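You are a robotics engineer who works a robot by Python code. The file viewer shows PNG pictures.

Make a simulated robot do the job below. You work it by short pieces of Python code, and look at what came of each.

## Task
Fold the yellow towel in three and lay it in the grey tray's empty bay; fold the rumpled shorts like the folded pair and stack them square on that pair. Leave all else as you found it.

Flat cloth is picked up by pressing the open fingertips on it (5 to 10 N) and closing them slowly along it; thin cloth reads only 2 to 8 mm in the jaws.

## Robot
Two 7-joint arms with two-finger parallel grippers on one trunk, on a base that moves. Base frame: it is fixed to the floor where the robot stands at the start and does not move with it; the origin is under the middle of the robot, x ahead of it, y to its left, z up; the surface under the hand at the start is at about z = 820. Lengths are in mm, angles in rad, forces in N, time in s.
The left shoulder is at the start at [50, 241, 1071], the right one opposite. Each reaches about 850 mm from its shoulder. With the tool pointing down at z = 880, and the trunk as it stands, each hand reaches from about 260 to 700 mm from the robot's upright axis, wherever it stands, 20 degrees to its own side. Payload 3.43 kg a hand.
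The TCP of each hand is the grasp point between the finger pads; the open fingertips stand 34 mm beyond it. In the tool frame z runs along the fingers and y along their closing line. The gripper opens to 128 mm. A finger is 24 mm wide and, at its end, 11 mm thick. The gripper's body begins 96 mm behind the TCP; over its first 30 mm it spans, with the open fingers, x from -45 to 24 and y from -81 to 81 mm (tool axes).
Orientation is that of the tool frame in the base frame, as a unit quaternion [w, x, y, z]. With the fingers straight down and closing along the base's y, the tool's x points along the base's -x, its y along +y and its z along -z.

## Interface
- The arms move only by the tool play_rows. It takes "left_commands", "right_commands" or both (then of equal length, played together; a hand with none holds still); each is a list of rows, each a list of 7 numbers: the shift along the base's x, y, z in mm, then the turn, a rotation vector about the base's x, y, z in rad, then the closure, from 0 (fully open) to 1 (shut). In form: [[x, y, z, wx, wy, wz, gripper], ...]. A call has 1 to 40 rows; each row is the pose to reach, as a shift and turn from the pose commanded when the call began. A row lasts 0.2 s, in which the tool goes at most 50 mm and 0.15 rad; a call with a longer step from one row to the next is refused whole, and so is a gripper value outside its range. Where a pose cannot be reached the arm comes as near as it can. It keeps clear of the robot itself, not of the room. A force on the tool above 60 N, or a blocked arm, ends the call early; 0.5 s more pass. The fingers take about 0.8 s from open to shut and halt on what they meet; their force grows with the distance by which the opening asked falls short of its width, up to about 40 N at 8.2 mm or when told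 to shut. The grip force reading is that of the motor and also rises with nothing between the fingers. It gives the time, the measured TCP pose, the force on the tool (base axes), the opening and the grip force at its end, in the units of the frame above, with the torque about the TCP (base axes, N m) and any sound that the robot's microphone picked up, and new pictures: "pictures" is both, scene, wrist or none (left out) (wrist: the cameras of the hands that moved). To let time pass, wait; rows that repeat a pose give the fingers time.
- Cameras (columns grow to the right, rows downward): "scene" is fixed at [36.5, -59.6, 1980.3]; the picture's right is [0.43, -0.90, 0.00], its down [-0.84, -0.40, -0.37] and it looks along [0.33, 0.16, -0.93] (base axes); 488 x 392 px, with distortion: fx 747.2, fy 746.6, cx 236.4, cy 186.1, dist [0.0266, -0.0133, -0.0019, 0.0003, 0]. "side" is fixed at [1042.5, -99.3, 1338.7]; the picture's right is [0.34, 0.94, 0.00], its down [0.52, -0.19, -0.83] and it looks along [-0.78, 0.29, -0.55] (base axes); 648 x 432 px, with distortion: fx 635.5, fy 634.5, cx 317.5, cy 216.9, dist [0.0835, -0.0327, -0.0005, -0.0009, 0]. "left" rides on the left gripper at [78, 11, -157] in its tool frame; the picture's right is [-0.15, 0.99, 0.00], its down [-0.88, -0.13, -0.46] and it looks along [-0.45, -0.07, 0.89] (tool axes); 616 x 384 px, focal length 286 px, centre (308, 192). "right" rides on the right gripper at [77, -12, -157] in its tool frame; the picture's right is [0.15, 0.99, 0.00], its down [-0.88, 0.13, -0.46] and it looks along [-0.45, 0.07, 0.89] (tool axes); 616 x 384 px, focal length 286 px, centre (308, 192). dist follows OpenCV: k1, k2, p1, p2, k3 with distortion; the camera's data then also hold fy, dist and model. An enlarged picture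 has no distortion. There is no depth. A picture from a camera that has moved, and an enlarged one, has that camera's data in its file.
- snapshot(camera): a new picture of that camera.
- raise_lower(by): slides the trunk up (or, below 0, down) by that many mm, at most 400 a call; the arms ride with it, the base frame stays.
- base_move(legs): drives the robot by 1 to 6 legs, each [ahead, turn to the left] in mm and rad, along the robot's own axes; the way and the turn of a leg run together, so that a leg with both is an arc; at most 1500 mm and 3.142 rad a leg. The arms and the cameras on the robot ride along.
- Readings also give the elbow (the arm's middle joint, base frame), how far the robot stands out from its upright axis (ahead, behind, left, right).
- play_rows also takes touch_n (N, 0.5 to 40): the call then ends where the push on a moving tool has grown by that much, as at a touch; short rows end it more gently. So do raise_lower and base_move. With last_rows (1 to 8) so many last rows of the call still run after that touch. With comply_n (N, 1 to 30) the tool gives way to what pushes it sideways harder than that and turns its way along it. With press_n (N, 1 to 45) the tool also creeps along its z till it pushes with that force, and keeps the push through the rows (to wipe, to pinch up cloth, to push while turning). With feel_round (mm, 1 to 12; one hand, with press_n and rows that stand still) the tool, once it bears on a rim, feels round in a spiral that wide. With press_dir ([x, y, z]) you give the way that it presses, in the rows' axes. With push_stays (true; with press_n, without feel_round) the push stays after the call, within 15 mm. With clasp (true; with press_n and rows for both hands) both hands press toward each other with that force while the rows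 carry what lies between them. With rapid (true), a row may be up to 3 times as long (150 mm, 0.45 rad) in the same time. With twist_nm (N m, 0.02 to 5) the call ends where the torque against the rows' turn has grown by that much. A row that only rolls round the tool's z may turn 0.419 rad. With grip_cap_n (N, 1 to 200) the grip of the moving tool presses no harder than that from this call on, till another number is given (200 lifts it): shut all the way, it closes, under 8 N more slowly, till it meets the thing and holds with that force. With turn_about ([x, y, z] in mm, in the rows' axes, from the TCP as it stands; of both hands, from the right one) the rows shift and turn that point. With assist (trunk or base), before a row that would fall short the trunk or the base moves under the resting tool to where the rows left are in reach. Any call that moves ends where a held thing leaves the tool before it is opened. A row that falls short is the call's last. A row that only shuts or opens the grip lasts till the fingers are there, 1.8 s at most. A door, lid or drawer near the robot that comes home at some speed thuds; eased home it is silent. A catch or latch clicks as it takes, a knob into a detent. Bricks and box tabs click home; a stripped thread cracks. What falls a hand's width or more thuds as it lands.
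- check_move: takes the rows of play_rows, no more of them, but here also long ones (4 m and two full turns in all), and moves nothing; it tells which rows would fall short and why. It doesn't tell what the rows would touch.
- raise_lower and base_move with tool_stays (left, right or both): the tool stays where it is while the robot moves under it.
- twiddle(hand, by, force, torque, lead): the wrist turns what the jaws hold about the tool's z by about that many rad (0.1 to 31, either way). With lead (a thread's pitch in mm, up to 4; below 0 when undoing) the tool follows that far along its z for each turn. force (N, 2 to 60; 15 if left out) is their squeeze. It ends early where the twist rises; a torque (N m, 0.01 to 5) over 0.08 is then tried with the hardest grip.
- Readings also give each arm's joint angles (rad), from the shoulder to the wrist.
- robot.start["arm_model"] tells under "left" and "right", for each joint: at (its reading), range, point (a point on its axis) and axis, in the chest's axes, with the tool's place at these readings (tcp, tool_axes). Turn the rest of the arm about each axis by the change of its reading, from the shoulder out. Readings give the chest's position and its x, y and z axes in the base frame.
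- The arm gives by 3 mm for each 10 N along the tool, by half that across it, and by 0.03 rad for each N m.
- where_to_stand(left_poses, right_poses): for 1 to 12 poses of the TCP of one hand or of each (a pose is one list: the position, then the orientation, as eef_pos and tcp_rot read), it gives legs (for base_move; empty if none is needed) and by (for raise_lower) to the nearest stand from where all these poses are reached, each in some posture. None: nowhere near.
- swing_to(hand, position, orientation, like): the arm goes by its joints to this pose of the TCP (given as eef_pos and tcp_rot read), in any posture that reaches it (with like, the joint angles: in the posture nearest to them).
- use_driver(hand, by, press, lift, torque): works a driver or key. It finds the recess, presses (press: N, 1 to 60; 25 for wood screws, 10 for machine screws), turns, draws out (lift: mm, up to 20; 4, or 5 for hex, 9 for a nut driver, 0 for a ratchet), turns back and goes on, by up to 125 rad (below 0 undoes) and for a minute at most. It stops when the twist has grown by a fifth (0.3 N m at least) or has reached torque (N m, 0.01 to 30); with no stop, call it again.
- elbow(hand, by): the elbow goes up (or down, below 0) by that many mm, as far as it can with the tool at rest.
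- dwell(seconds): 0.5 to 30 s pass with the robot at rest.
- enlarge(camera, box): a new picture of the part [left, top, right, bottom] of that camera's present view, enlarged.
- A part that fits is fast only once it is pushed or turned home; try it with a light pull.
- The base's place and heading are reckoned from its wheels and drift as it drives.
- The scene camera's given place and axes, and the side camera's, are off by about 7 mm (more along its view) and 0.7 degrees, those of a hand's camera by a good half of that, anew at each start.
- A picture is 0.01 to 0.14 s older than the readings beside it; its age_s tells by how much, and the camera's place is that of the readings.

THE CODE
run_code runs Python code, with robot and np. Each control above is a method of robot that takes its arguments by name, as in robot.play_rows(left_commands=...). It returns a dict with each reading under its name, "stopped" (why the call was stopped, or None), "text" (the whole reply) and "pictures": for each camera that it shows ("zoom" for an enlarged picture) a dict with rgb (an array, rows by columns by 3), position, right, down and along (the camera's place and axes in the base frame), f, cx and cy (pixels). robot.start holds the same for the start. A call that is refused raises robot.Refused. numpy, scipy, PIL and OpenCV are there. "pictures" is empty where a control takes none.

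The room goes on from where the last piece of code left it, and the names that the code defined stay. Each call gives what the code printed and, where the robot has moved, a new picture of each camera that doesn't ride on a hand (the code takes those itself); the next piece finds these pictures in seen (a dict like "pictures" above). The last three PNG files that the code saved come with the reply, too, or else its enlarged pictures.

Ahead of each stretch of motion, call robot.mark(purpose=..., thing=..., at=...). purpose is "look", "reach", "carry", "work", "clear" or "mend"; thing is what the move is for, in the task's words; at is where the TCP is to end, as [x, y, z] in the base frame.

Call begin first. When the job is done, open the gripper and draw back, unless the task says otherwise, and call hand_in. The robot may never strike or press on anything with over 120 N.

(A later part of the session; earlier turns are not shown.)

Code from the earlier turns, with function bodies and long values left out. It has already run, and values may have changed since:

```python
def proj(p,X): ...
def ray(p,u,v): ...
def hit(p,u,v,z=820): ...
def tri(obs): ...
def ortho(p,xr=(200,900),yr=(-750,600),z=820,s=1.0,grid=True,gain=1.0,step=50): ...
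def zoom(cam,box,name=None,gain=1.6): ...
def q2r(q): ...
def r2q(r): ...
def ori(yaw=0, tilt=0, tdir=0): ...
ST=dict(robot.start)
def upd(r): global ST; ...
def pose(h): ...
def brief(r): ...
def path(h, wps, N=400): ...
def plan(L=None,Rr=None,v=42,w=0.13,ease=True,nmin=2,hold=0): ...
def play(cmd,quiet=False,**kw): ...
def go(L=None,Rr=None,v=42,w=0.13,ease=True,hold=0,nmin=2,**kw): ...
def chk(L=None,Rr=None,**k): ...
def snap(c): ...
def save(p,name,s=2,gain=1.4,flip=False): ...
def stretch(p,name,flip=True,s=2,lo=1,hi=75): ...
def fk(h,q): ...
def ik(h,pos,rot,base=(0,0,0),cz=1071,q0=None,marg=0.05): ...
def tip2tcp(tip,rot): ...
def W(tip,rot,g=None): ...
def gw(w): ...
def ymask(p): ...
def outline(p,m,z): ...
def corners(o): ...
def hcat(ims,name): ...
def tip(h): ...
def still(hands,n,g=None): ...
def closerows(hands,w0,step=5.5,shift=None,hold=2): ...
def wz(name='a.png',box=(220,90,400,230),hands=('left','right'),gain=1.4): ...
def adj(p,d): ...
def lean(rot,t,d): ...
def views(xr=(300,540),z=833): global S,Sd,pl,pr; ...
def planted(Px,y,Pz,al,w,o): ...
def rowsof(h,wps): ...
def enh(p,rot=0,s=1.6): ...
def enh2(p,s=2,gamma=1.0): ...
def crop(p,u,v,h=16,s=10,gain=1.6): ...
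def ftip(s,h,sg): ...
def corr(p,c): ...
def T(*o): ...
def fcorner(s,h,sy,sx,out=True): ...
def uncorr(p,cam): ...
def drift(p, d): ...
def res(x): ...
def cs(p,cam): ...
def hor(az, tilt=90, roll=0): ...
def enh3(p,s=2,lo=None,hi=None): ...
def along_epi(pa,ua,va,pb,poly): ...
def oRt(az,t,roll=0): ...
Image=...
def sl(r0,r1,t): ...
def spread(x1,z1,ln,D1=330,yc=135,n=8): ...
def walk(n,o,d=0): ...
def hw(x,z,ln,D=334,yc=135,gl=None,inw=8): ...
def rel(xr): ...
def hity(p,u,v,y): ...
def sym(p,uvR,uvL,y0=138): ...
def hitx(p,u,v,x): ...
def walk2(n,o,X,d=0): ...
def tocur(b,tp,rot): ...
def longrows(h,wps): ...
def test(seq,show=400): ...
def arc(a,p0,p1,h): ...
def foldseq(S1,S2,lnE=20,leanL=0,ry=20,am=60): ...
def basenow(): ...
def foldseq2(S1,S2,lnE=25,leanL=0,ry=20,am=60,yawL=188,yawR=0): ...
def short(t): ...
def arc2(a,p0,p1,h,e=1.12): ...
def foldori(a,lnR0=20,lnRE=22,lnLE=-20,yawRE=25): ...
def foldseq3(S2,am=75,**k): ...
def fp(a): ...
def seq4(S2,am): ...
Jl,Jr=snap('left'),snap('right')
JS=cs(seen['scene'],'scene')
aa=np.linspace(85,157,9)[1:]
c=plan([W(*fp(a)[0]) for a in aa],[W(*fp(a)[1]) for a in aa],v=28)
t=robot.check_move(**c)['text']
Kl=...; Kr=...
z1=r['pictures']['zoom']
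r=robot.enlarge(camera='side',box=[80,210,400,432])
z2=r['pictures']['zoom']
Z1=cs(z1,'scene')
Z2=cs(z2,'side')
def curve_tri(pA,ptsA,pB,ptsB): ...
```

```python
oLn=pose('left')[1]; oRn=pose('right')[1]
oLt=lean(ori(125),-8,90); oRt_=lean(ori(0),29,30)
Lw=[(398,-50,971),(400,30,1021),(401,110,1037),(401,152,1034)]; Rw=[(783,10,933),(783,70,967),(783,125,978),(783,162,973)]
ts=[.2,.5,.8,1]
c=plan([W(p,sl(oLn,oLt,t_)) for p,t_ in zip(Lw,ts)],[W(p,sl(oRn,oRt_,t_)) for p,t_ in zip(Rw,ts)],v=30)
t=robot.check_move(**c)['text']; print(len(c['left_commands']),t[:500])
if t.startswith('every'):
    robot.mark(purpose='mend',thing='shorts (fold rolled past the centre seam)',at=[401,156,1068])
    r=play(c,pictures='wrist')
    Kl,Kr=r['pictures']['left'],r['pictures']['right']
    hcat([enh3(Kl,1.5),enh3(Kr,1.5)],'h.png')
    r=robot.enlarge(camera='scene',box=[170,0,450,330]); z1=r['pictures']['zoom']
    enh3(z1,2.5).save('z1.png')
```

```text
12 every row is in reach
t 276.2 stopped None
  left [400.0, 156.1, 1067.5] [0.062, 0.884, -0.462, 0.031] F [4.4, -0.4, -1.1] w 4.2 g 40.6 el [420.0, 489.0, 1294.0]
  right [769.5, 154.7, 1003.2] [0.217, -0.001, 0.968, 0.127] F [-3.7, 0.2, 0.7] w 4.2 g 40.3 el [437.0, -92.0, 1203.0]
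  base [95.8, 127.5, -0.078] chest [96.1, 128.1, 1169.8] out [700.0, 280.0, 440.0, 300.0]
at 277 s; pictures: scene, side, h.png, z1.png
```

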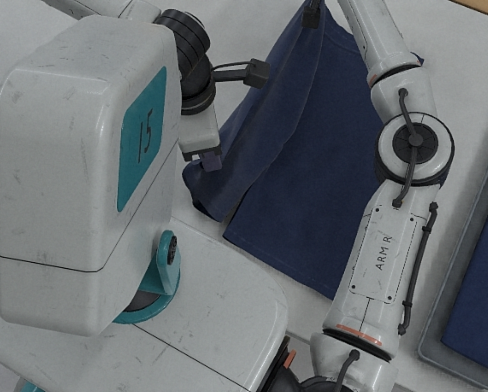

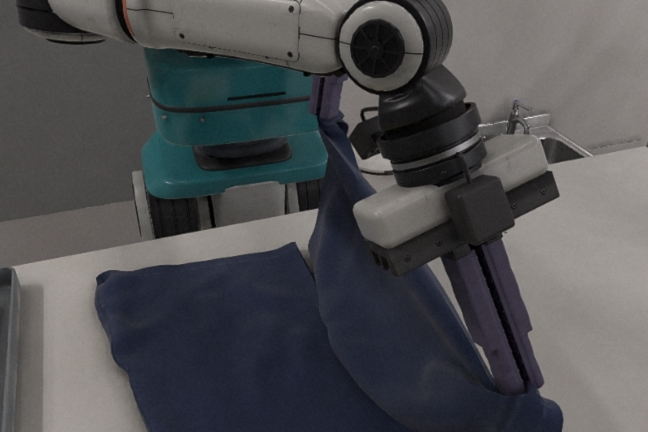

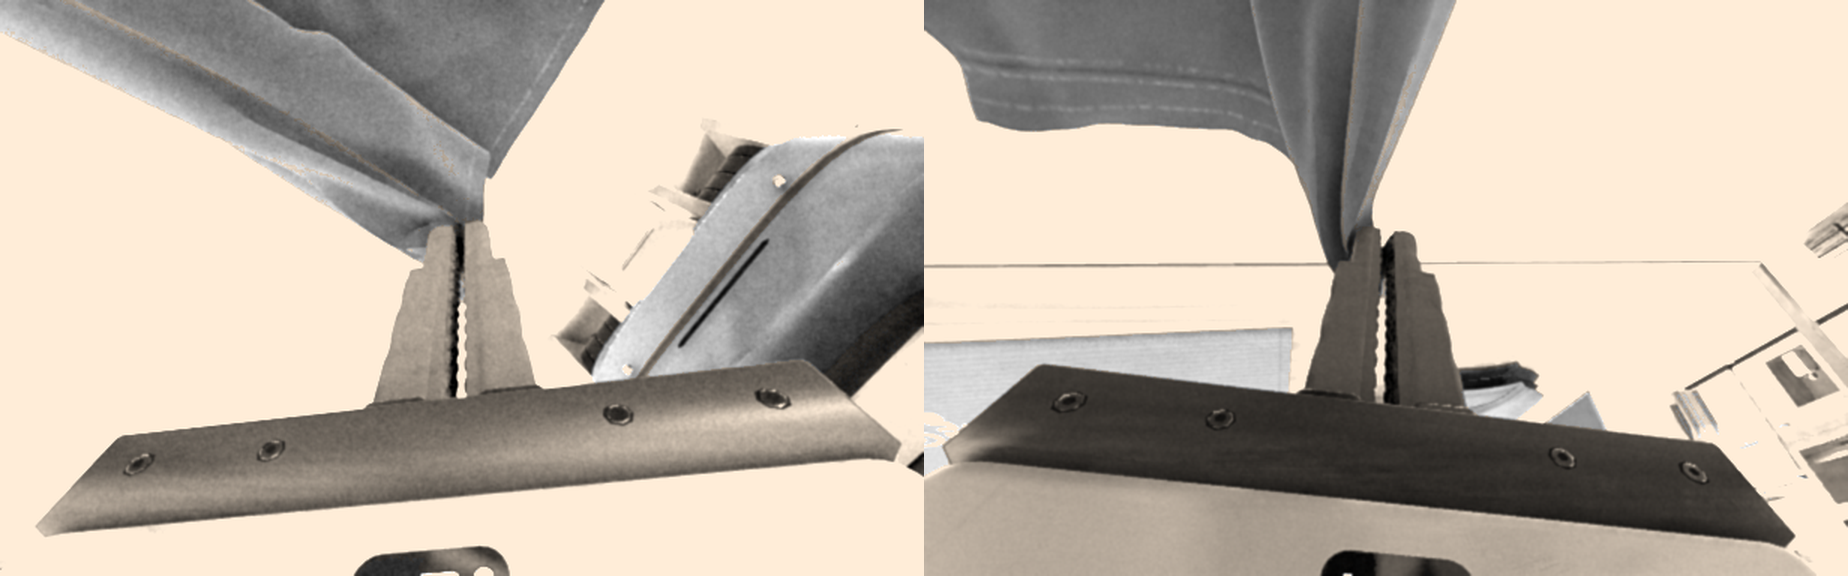

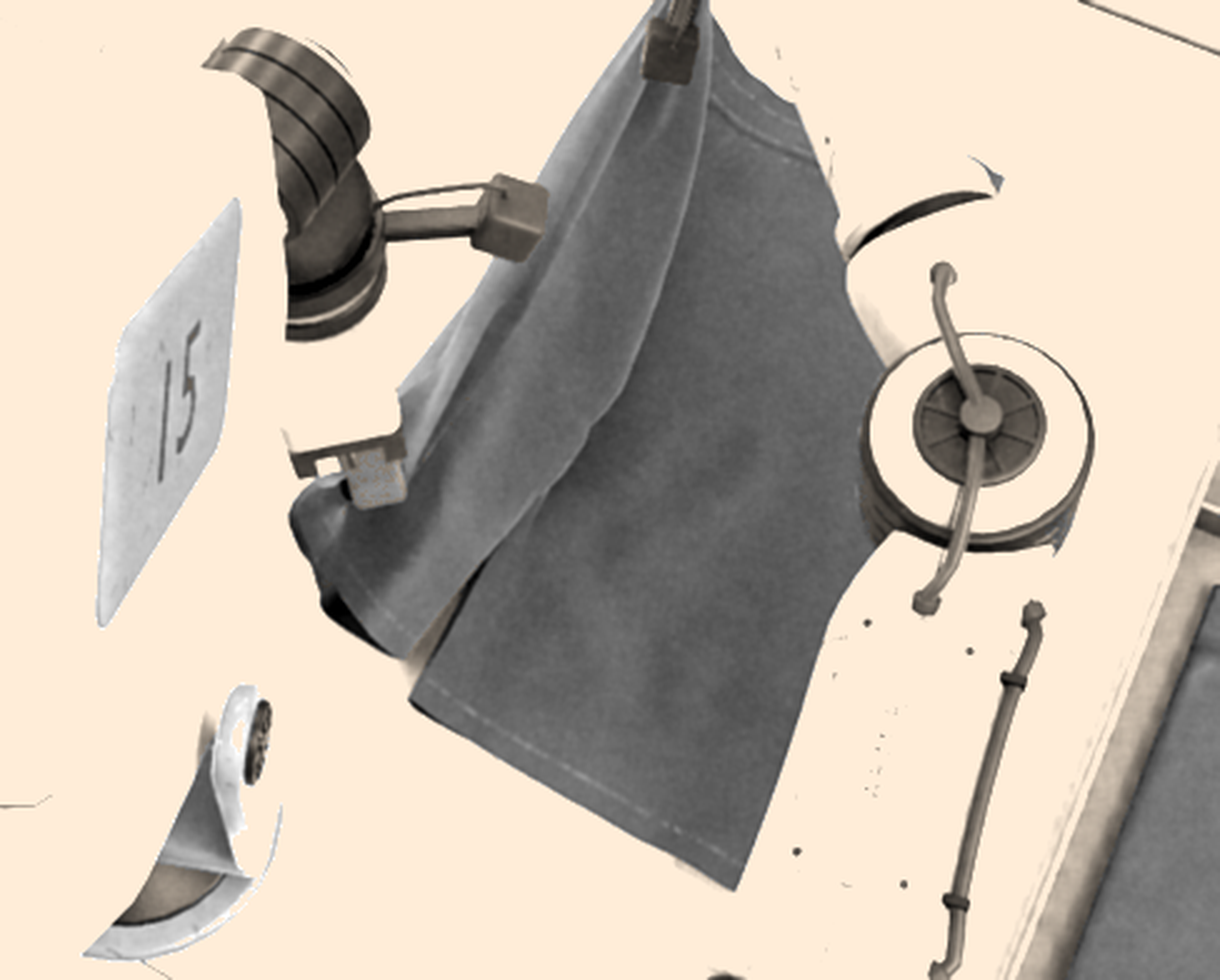

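```python
r=robot.enlarge(camera='side',box=[240,70,600,432]); z2=r['pictures']['zoom']
enh3(z2,2.4).save('z2.png')
r=robot.enlarge(camera='left',box=[0,0,420,220]); z3=r['pictures']['zoom']; enh3(z3,2).save('z3.png')
r=robot.enlarge(camera='right',box=[150,0,420,200]); z4=r['pictures']['zoom']; enh3(z4,2).save('z4.png')
Z1=cs(z1,'scene'); Z2=cs(z2,'side')
```

```text
at 277 s; pictures: z2.png, z3.png, z4.png
```

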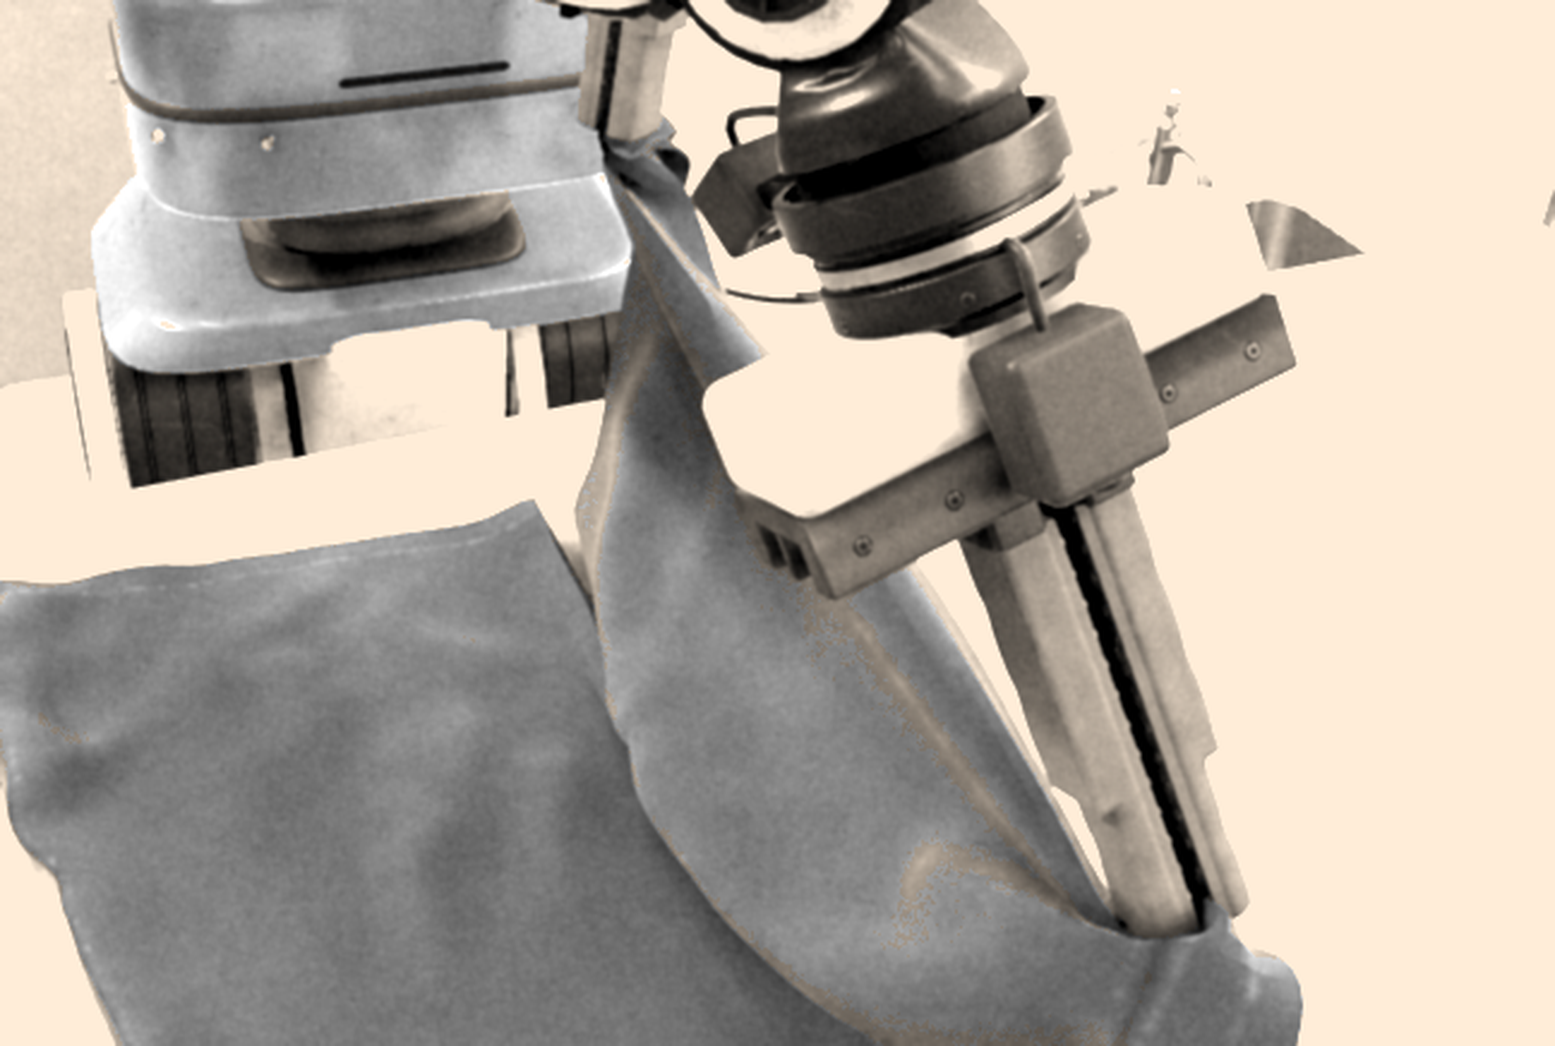

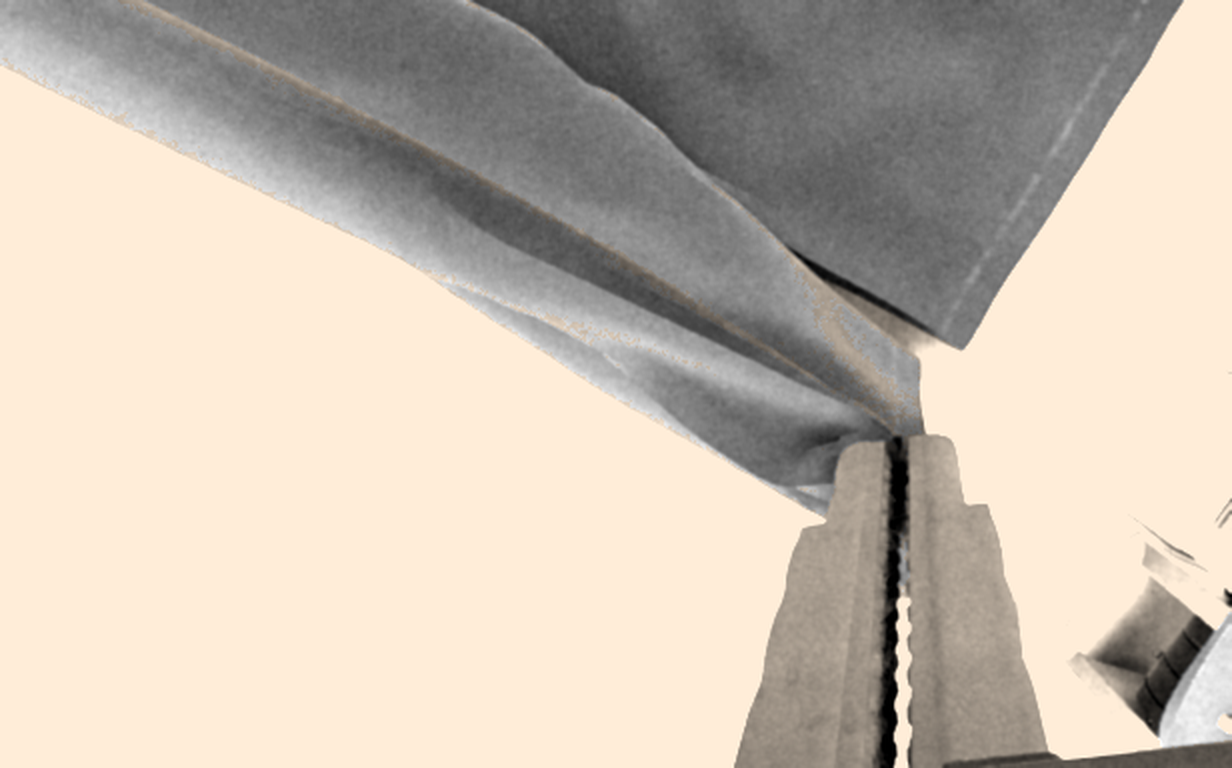

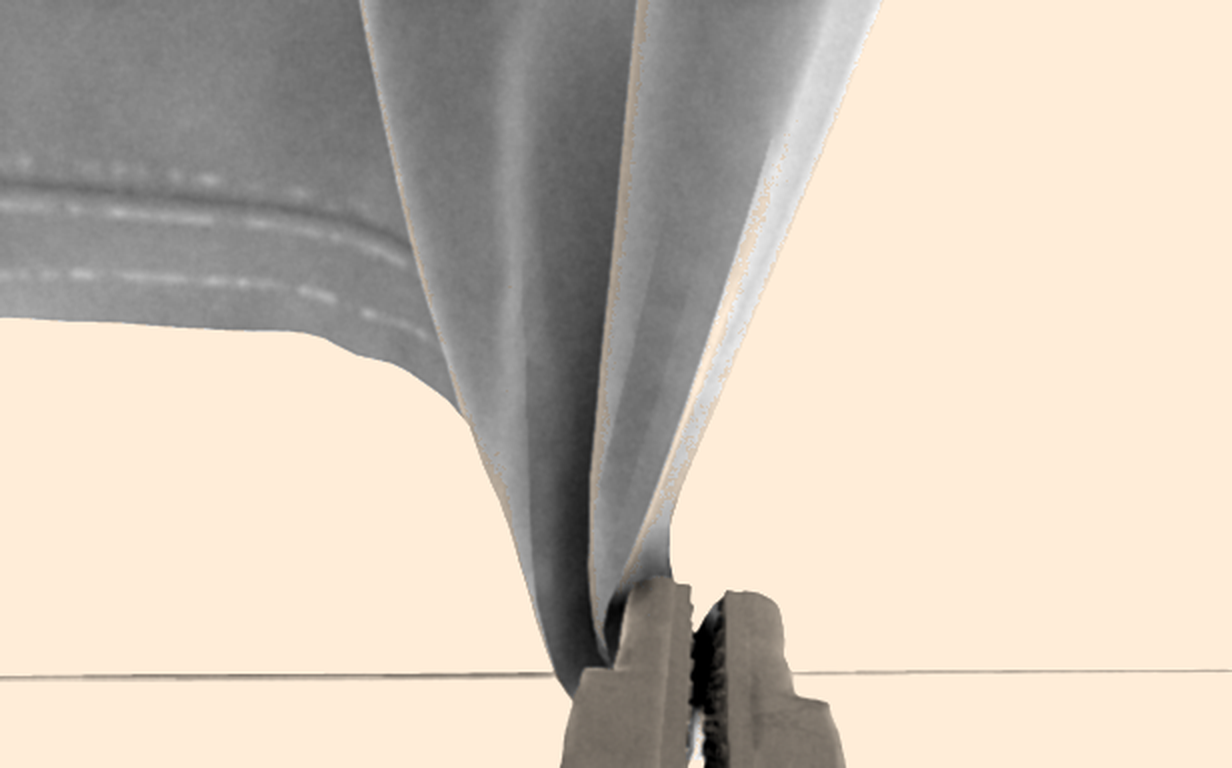

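```python
print('corner',tri([(Z1,405/2.5,658/2.5),(Z2,578/2.4,512/2.4)]),tri([(Z1,405/2.5,658/2.5),(z3,920/2,360/2)]),tri([(Z2,578/2.4,512/2.4),(z3,920/2,360/2)]))
print('kink',tri([(Z1,588/2.5,428/2.5),(Z2,625/2.4,745/2.4)]),tri([(Z1,588/2.5,428/2.5),(z3,590/2,85/2)]),tri([(Z2,625/2.4,745/2.4),(z3,590/2,85/2)]))
_=curve_tri(Z1,np.array([(470,580),(545,490),(622,390),(660,280),(690,180),(708,90)])/2.5,Z2,np.array([(578,512),(598,620),(610,700),(640,800),(720,905),(800,990),(865,1040),(950,1100)])/2.4)
_=curve_tri(Z1,np.array([(660,280),(690,180),(705,120),(710,60)])/2.5,z4,np.array([(330,-130),(360,0),(400,190),(440,340),(470,425),(510,520),(550,660),(575,700)])/2)
print(tip('left'),tip('right'))
print('A',hit(Kr,(977-924)/1.5,120/1.5,824).round())
```

```text
corner (array([386.59648976, 138.31790338, 833.79871385]), [0.9, 0.9]) (array([384.87228953, 135.46315828, 839.60874916]), [1.0, 1.0]) (array([385.0941682 , 137.2028118 , 833.25615168]), [2.4, 2.4])
kink (array([550.4494956 ,  99.96465586, 847.38751785]), [0.7, 0.7]) (array([546.11502582,  97.51152605, 861.33419935]), [2.0, 2.0]) (array([551.89698485,  97.21171212, 849.21111001]), [1.4, 1.4])
[188. 232.] [447. 126. 822.] [0.0, 0.0]
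[218. 196.] [508. 108. 841.] [0.0, 0.0]
[249. 156.] [563.  88. 886.] [0.3, 0.3]
[264. 112.] [650. 100. 856.] [0.1, 0.1]
[276.  72.] [709. 107. 873.] [0.1, 0.1]
[283.  36.] [759. 118. 891.] [0.7, 0.7]
[264. 112.] [ 425.   55. 1273.] [15.6, 15.6]
[276.  72.] [692. 103. 902.] [0.6, 0.6]
[282.  48.] [726. 109. 912.] [0.0, 0.0]
[284.  24.] [741. 116. 946.] [0.1, 0.1]
[ 399.91565512  151.39777284 1033.82683642] [783.77170398 163.07236951 973.49777964]
A [825. -64. 824.]
at 277 s; pictures: none, as the robot has not moved
```

```python
oLn=pose('left')[1]; oRn=pose('right')[1]
for oR_ in (lean(ori(-10),34,42),lean(ori(-15),38,45),lean(ori(-20),42,45)):
    c=plan([W((401,200,1042),sl(oLn,lean(ori(140),4,90),.5)),W((401,248,1036),lean(ori(140),4,90))],[W((783,188,972),sl(oRn,oR_,.5)),W((783,212,962),oR_)],v=24)
    t=robot.check_move(**c)['text']; print(len(c['left_commands']),t[:300])
    if t.startswith('every'): break
if t.startswith('every'):
    robot.mark(purpose='mend',thing='shorts (fold rolled past the centre seam)',at=[401,246,1070])
    r=play(c,pictures='wrist')
    Kl,Kr=r['pictures']['left'],r['pictures']['right']
    hcat([enh3(Kl,1.5),enh3(Kr,1.5)],'h.png')
    r=robot.enlarge(camera='scene',box=[150,0,430,330]); z1=r['pictures']['zoom']
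    enh3(z1,2.5).save('z1.png')
    r=robot.enlarge(camera='side',box=[240,70,640,432]); z2=r['pictures']['zoom']
    enh3(z2,2).save('z2.png')
```

```text
6 every row is in reach
t 279.0 stopped None
  left [400.6, 245.6, 1069.9] [-0.03, 0.938, -0.344, -0.009] F [2.2, -0.5, 0.6] w 4.2 g 39.8 el [391.0, 531.0, 1299.0]
  right [768.8, 200.6, 989.9] [0.198, 0.083, 0.954, 0.211] F [-4.7, 0.6, 0.9] w 4.2 g 39.8 el [436.0, -74.0, 1184.0]
  base [95.8, 127.5, -0.078] chest [96.0, 128.2, 1169.8] out [690.0, 280.0, 480.0, 300.0]
at 280 s; pictures: scene, side, h.png, z1.png, z2.png
```

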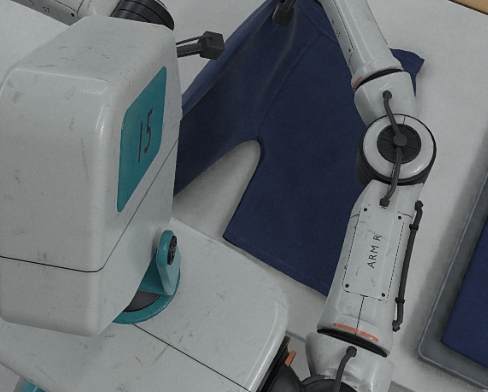

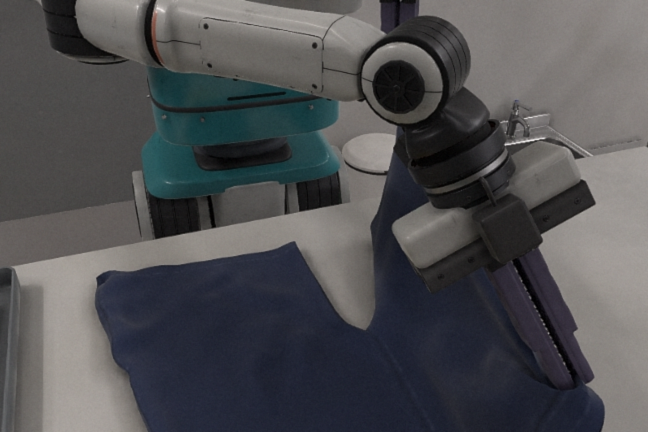

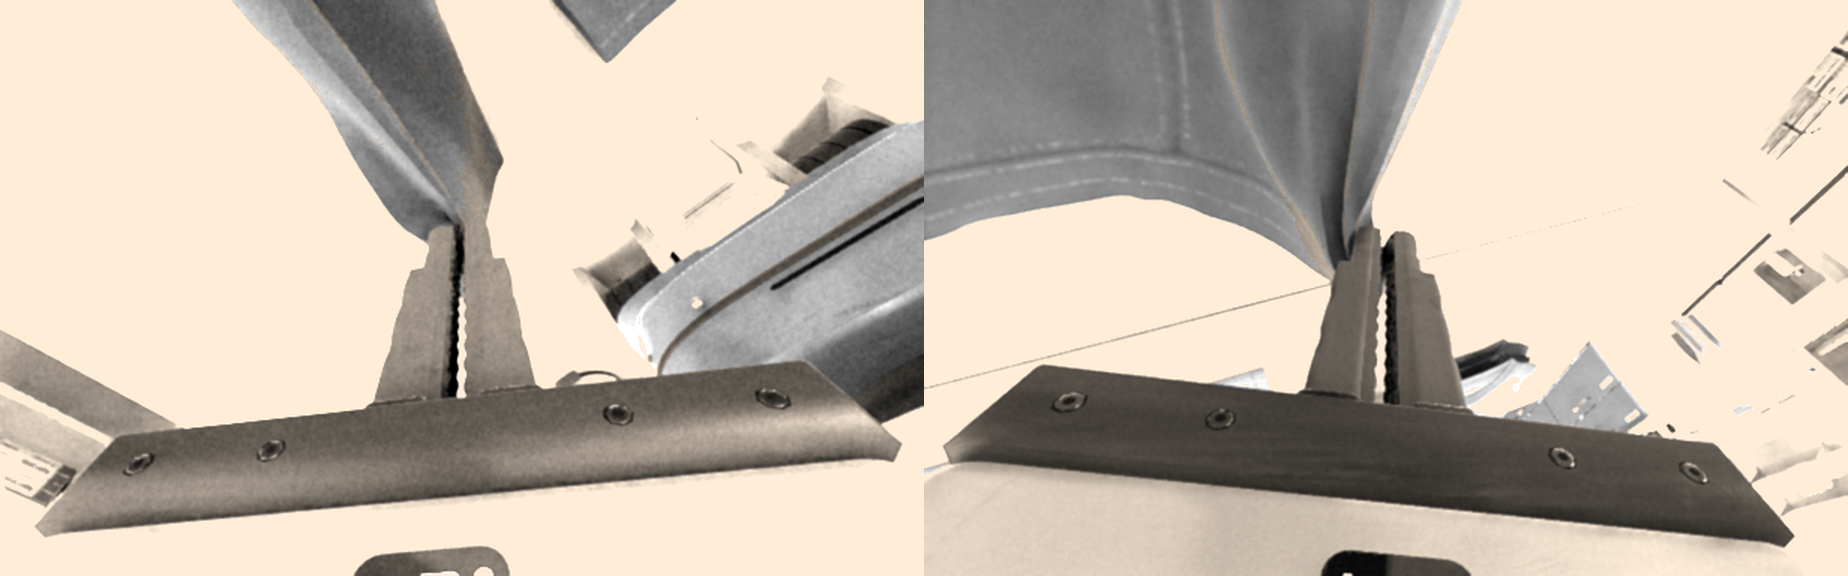

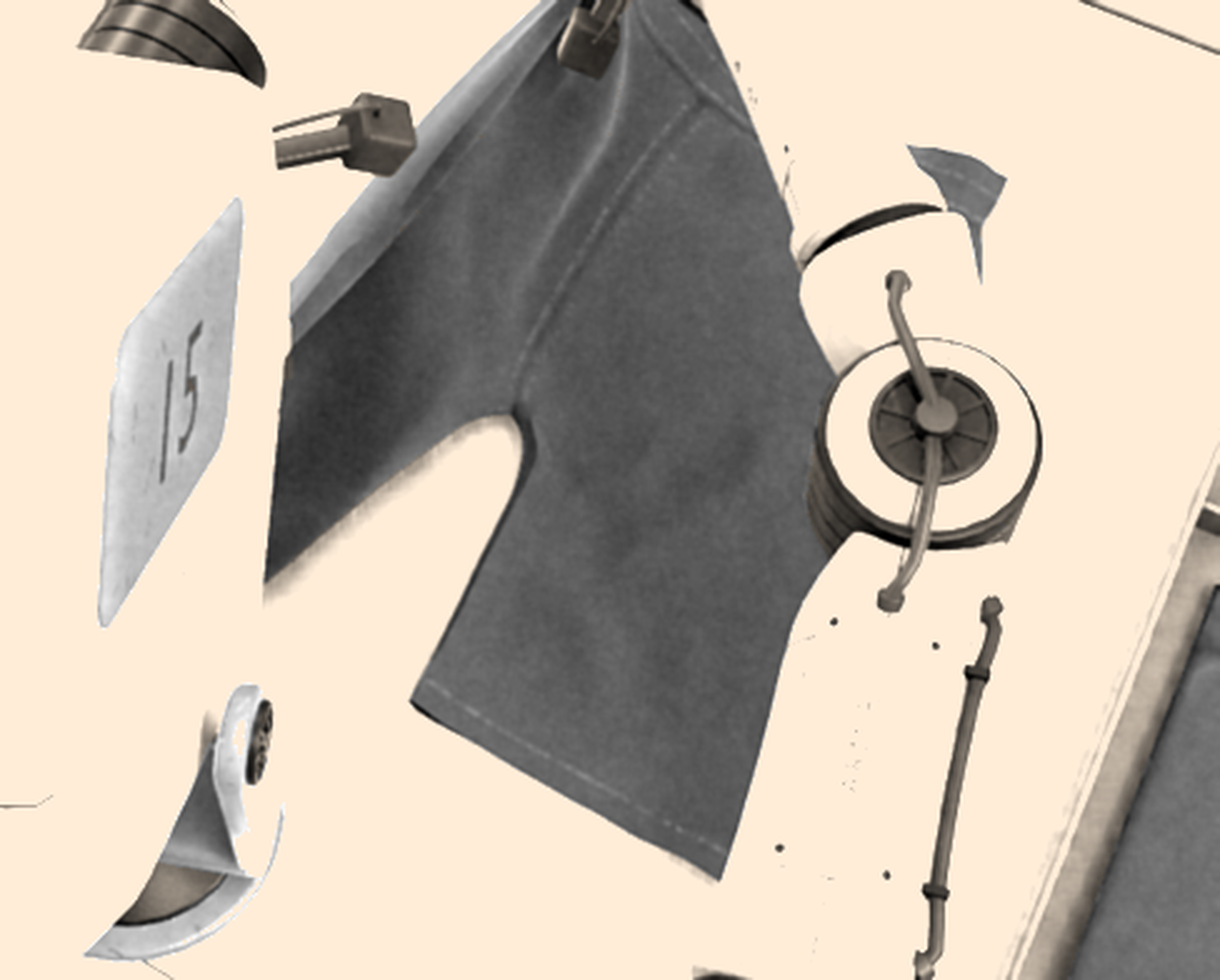

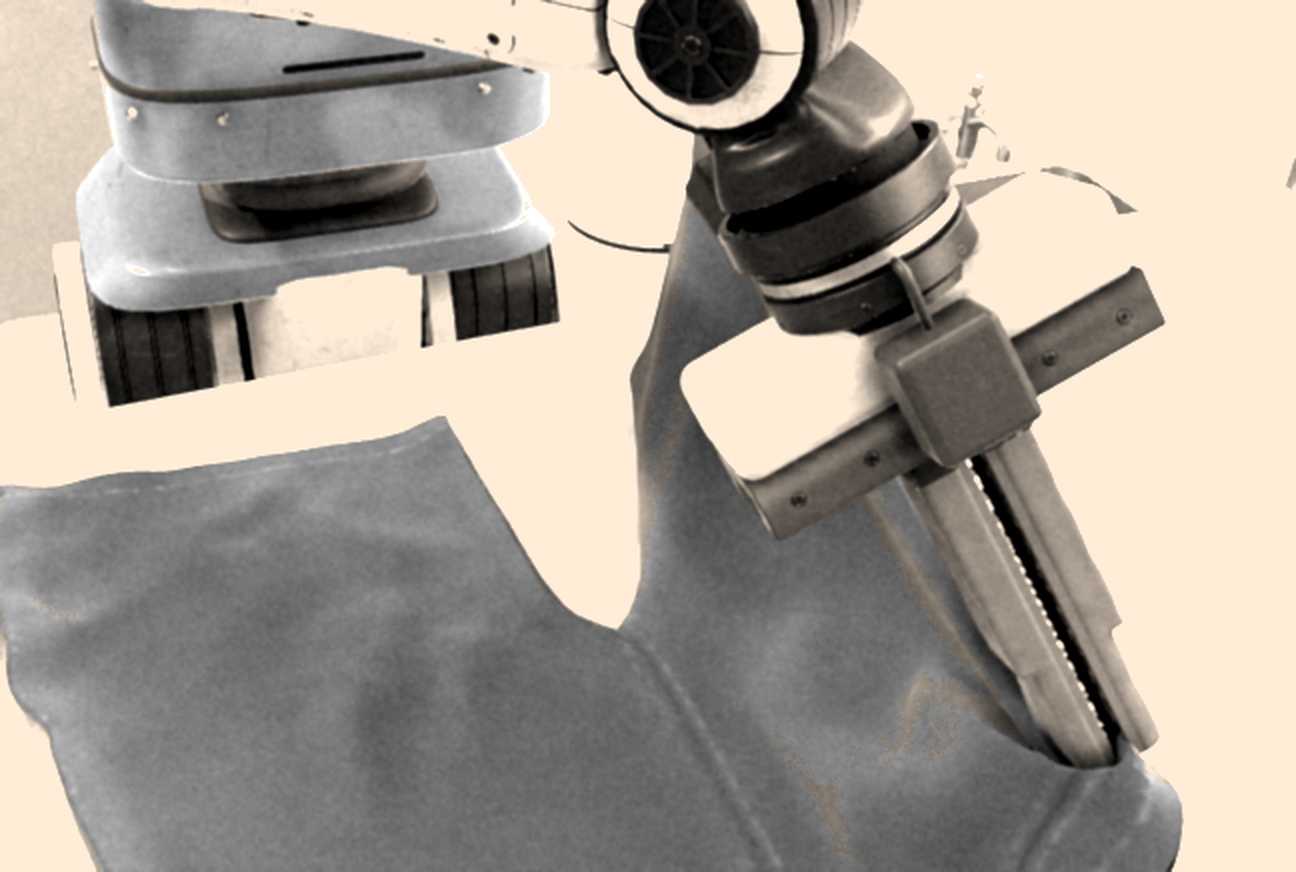

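```python
Z1=cs(z1,'scene'); Z2=cs(z2,'side')
cb=tri([(Z1,703/2.5,100/2.5),(Kr,(1178-924)/1.5,150/1.5)]); print('centre at band',cb,np.linalg.norm(cb[0]-tip('right')))
print('crotch',tri([(Z1,513/2.5,412/2.5),(Z2,622/2,630/2)]))
print('L inner',tri([(Kl,503/1.5,160/1.5),(Z2,632/2,378/2)]))
print('A',hit(Z1,1005/2.5,180/2.5,824).round(),'R inner',hit(Z1,411/2.5,702/2.5,824).round())
print(tip('left'),tip('right'),ST["right joints allow a turn about the tool's z of"])
```

```text
centre at band (array([789.66887583, 129.22069521, 833.85322173]), [1.7, 1.7]) 153.00107171755025
crotch (array([551.51629124, 149.5003969 , 825.23807692]), [1.3, 1.3])
L inner (array([378.02706102, 232.98639466, 838.72979181]), [1.2, 1.2])
A [818. -57. 824.] R inner [367. 126. 824.]
[ 400.72781123  247.72583157 1035.96676402] [782.82530153 213.16131024 961.58914692] [5.236, -0.698]
at 280 s; pictures: none, as the robot has not moved
```

```python
oLn=pose('left')[1]; oRn=pose('right')[1]
oLe=lean(ori(95),-15,90); oRe=lean(ori(20),29,28)
Lw=[(401,195,213),(401,140,210),(401,105,192),(400,60,150),(400,10,102),(400,-40,54),(400,-78,18)]
Rw=[(783,180,142),(783,140,146),(783,112,138),(783,78,108),(783,42,72),(783,8,40),(783,-20,17)]
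ts=[.1,.22,.35,.5,.68,.86,1]
c=plan([W(np.add(p,[0,0,821]),sl(oLn,oLe,t_)) for p,t_ in zip(Lw,ts)],[W(np.add(p,[0,0,821]),sl(oRn,oRe,t_)) for p,t_ in zip(Rw,ts)],v=26)
t=robot.check_move(**c)['text']; print(len(c['left_commands']),t[:500])
if t.startswith('every'):
    robot.mark(purpose='work',thing='shorts (fold leg on leg)',at=[400,-69,872])
    r=play(c,pictures='wrist')
    Kl,Kr=r['pictures']['left'],r['pictures']['right']
    hcat([enh3(Kl,1.5),enh3(Kr,1.5)],'h.png')
    r=robot.enlarge(camera='scene',box=[200,10,450,330]); z1=r['pictures']['zoom']
    enh3(z1,2.5).save('z1.png')
    r=robot.enlarge(camera='side',box=[80,210,430,432]); z2=r['pictures']['zoom']
    enh3(z2,2).save('z2.png')
```

```text
17 every row is in reach
t 283.6 stopped None
  left [400.1, -68.9, 872.5] [0.091, 0.734, -0.668, 0.084] F [1.7, 2.4, 1.8] w 4.2 g 40.2 el [459.0, 272.0, 1183.0]
  right [769.4, -29.6, 868.5] [0.24, -0.166, 0.953, 0.082] F [-4.2, 2.6, 0.6] w 4.2 g 40.0 el [415.0, -233.0, 1141.0]
  base [95.8, 127.6, -0.078] chest [95.8, 128.3, 1171.2] out [710.0, 280.0, 300.0, 400.0]
at 284 s; pictures: scene, side, h.png, z1.png, z2.png
```

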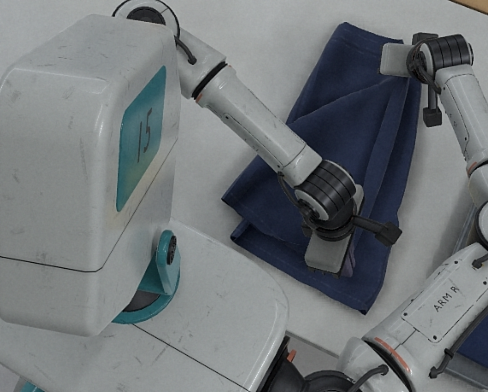

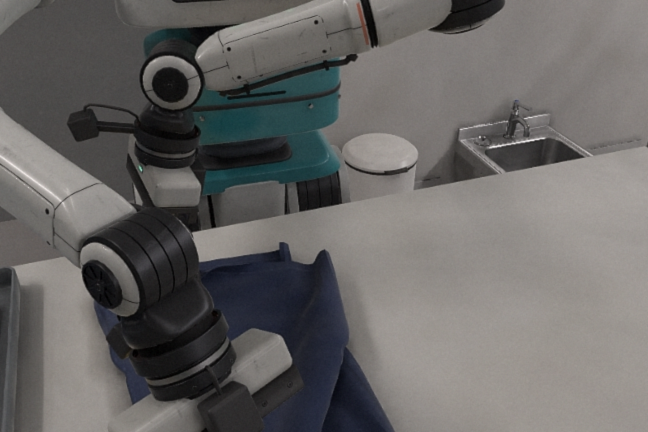

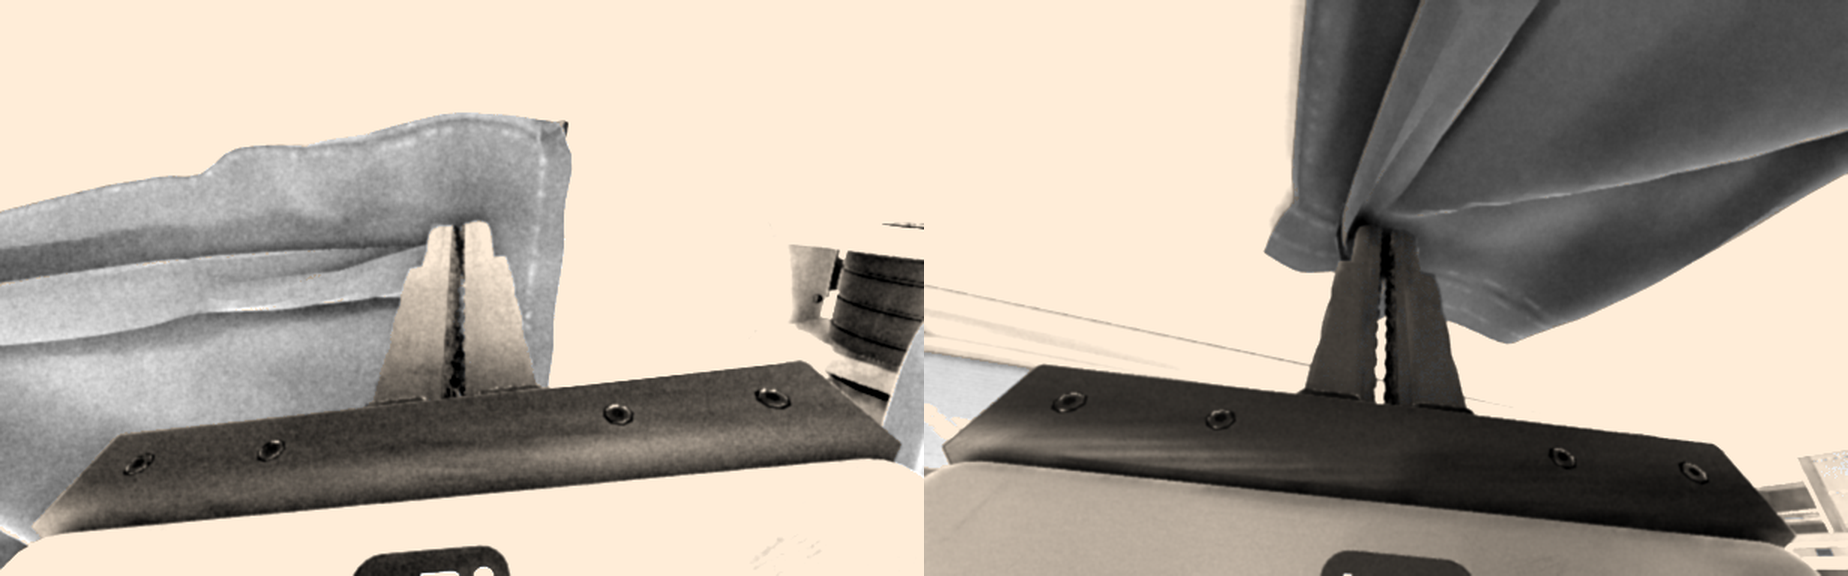

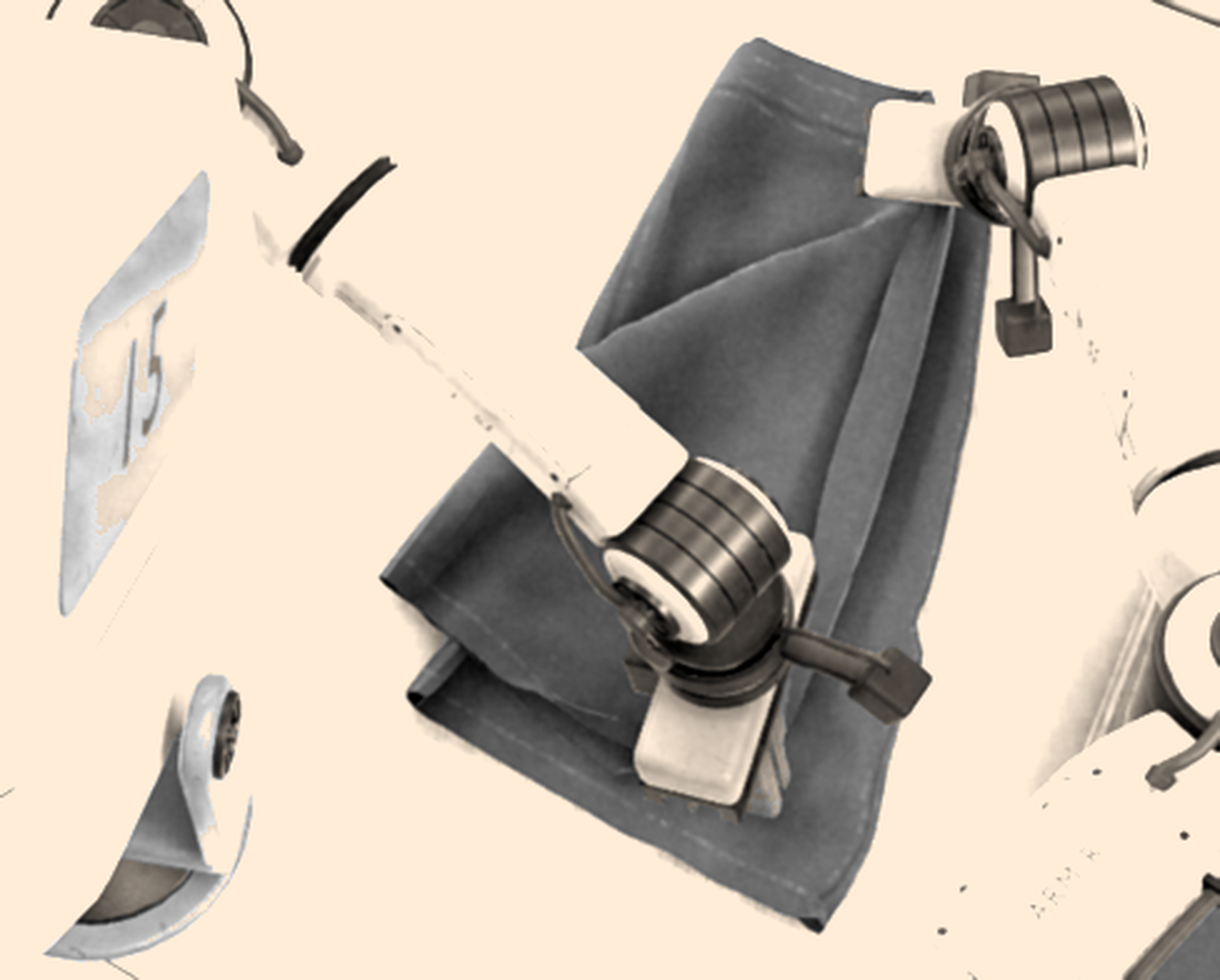

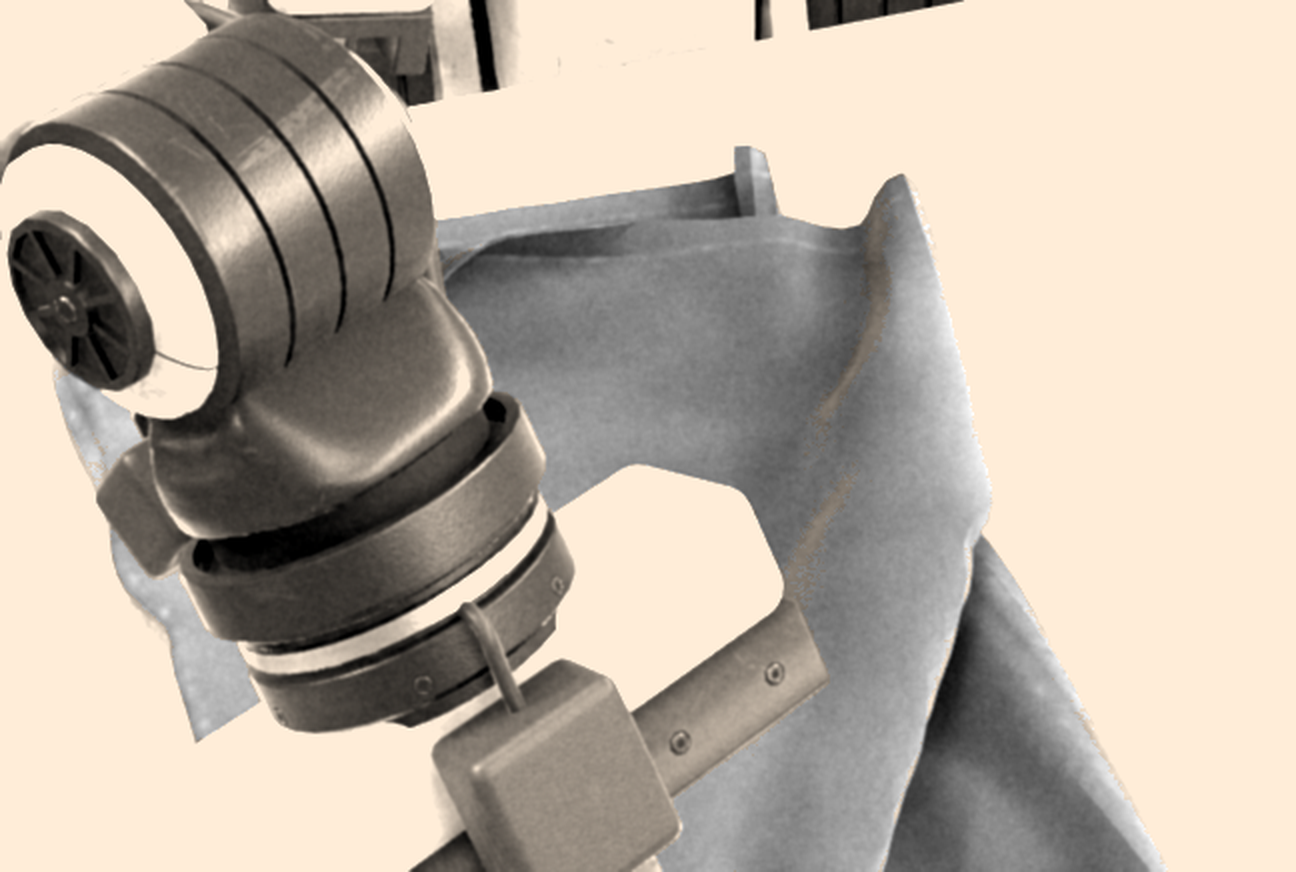

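```python
Z1=cs(z1,'scene'); Z2=cs(z2,'side')
print('L inner',tri([(Z1,383/2.5,578/2.5),(Z2,903/2,176/2)]))
print('R inner',tri([(Z1,410/2.5,695/2.5),(Z2,750/2,148/2)]))
print('fold edge',[hit(Z1,u/2.5,v/2.5,830).round() for u,v in [(755,40),(700,110),(640,215),(580,345),(492,445)]])
print('fold edge side',[hit(Z2,u/2,v/2,832).round() for u,v in [(985,540),(1050,650),(1165,870)]])
print('pleat');_=curve_tri(Z1,np.array([(600,338),(700,292),(800,248),(890,210)])/2.5,Kr,np.array([(1848-924,135),(1700-924,162),(1550-924,190),(1410-924,215)])/1.5)
print('crotch corner',hit(Z2,990/2,515/2,850).round())
print('flap');_=curve_tri(Z1,np.array([(880,310),(850,400),(825,480)])/2.5,Kl,np.array([(-200,380),(0,345),(100,335),(200,312),(400,297)])/1.5)
print('R seam',[hit(Kl,u/1.5,v/1.5,824).round() for u,v in [(567,122),(460,113),(240,148),(100,187),(0,210)]])
im=ortho(Z1,(300,870),(-200,220),z=830,s=2,gain=2.2); (im if hasattr(im,'save') else Image.fromarray(im)).save('o1.png')
```

```text
L inner (array([418.55589386, 149.35969184, 847.48236094]), [1.1, 1.1])
R inner (array([368.8118378 , 109.6135341 , 835.39853493]), [1.5, 1.5])
fold edge [array([829., 101., 830.]), array([770., 112., 830.]), array([690., 116., 830.]), array([599., 114., 830.]), array([521., 133., 830.])]
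fold edge side [array([575., 115., 832.]), array([621., 115., 832.]), array([698., 113., 832.])]
pleat
[240. 135.] [635. 114. 813.] [17.6, 17.6]
[280. 117.] [646.  63. 857.] [1.9, 1.9]
[320.  99.] [697.  23. 850.] [0.1, 0.1]
[356.  84.] [749. -14. 837.] [0.0, 0.0]
crotch corner [582. 112. 850.]
flap
[352. 124.] [691. -32. 830.] [0.0, 0.0]
[340. 160.] [634. -37. 824.] [0.1, 0.1]
[330. 192.] [581. -42. 827.] [0.1, 0.1]
R seam [array([ 346., -134.,  824.]), array([ 397., -141.,  824.]), array([ 506., -131.,  824.]), array([ 580., -116.,  824.]), array([ 635., -107.,  824.])]
at 284 s; pictures: o1.png
```

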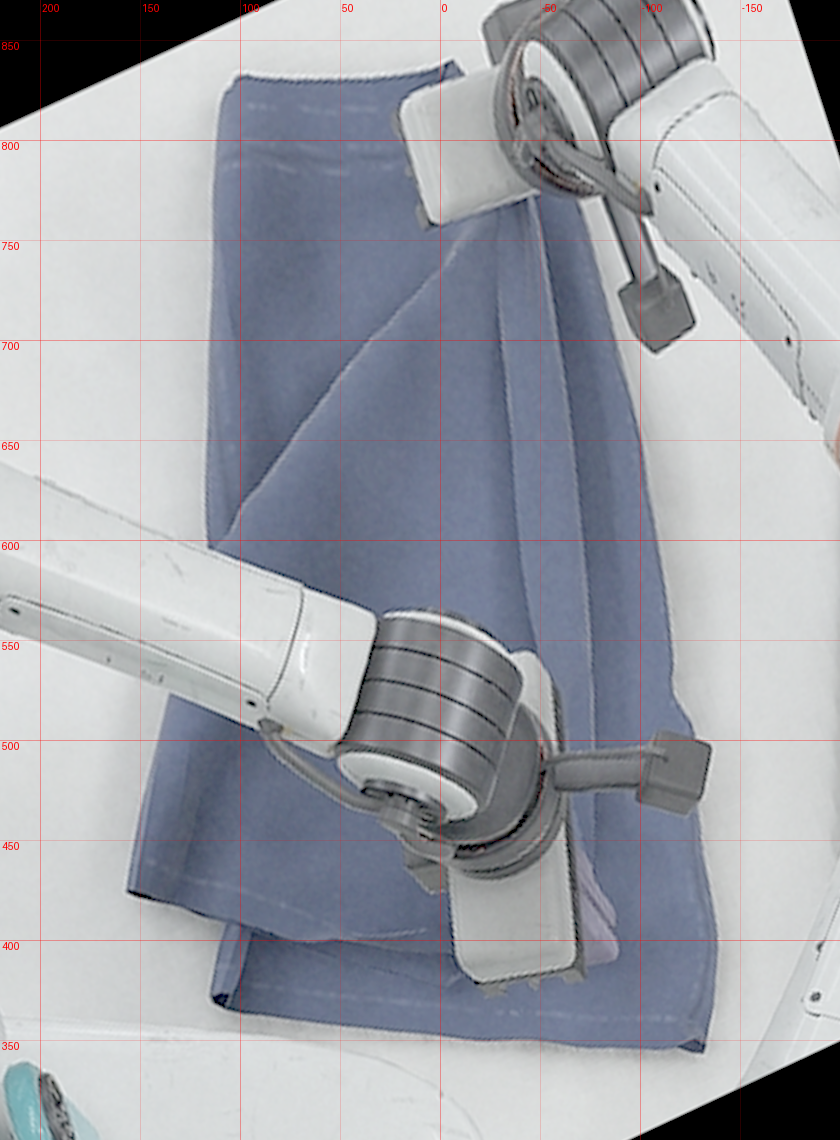

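```python
oLn=pose('left')[1]; oRn=pose('right')[1]
for ll in (-22,-28,-34):
    oLe=lean(ori(92),ll,90)
    c=plan([W((401,-100,866),sl(oLn,oLe,.45)),W((402,-124,860),sl(oLn,oLe,.85)),W((403,-134,840),oLe)],[W((783,-26,843),oRn),W((783,-33,843),oRn),W((783,-37,838),oRn)],v=14)
    t=robot.check_move(**c)['text']; print(ll,len(c['left_commands']),t[:300])
    if t.startswith('every'): break
if t.startswith('every'):
    robot.mark(purpose='work',thing='shorts (fold leg on leg)',at=[403,-120,871])
    r=play(c,pictures='wrist')
    Kl,Kr=r['pictures']['left'],r['pictures']['right']
    hcat([enh3(Kl,1.5),enh3(Kr,1.5)],'h.png')
    r=robot.enlarge(camera='scene',box=[200,10,450,330]); z1=r['pictures']['zoom']; Z1=cs(z1,'scene')
    im=ortho(Z1,(300,870),(-220,220),z=830,s=2,gain=2.2); (im if hasattr(im,'save') else Image.fromarray(im)).save('o1.png')
    r=robot.enlarge(camera='side',box=[60,210,430,432]); z2=r['pictures']['zoom']
    enh3(z2,2).save('z2.png')
```

```text
-22 8 every row is in reach
t 285.9 stopped None
  left [403.4, -121.1, 872.0] [0.139, 0.706, -0.682, 0.133] F [1.8, 3.7, 1.3] w 4.2 g 40.2 el [453.0, 255.0, 1165.0]
  right [767.9, -44.7, 867.8] [0.24, -0.167, 0.953, 0.082] F [-3.1, 1.6, 2.5] w 4.2 g 39.8 el [411.0, -243.0, 1141.0]
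  base [95.8, 127.6, -0.078] chest [95.8, 128.3, 1171.2] out [710.0, 280.0, 300.0, 420.0]
at 286 s; pictures: scene, side, h.png, o1.png, z2.png
```

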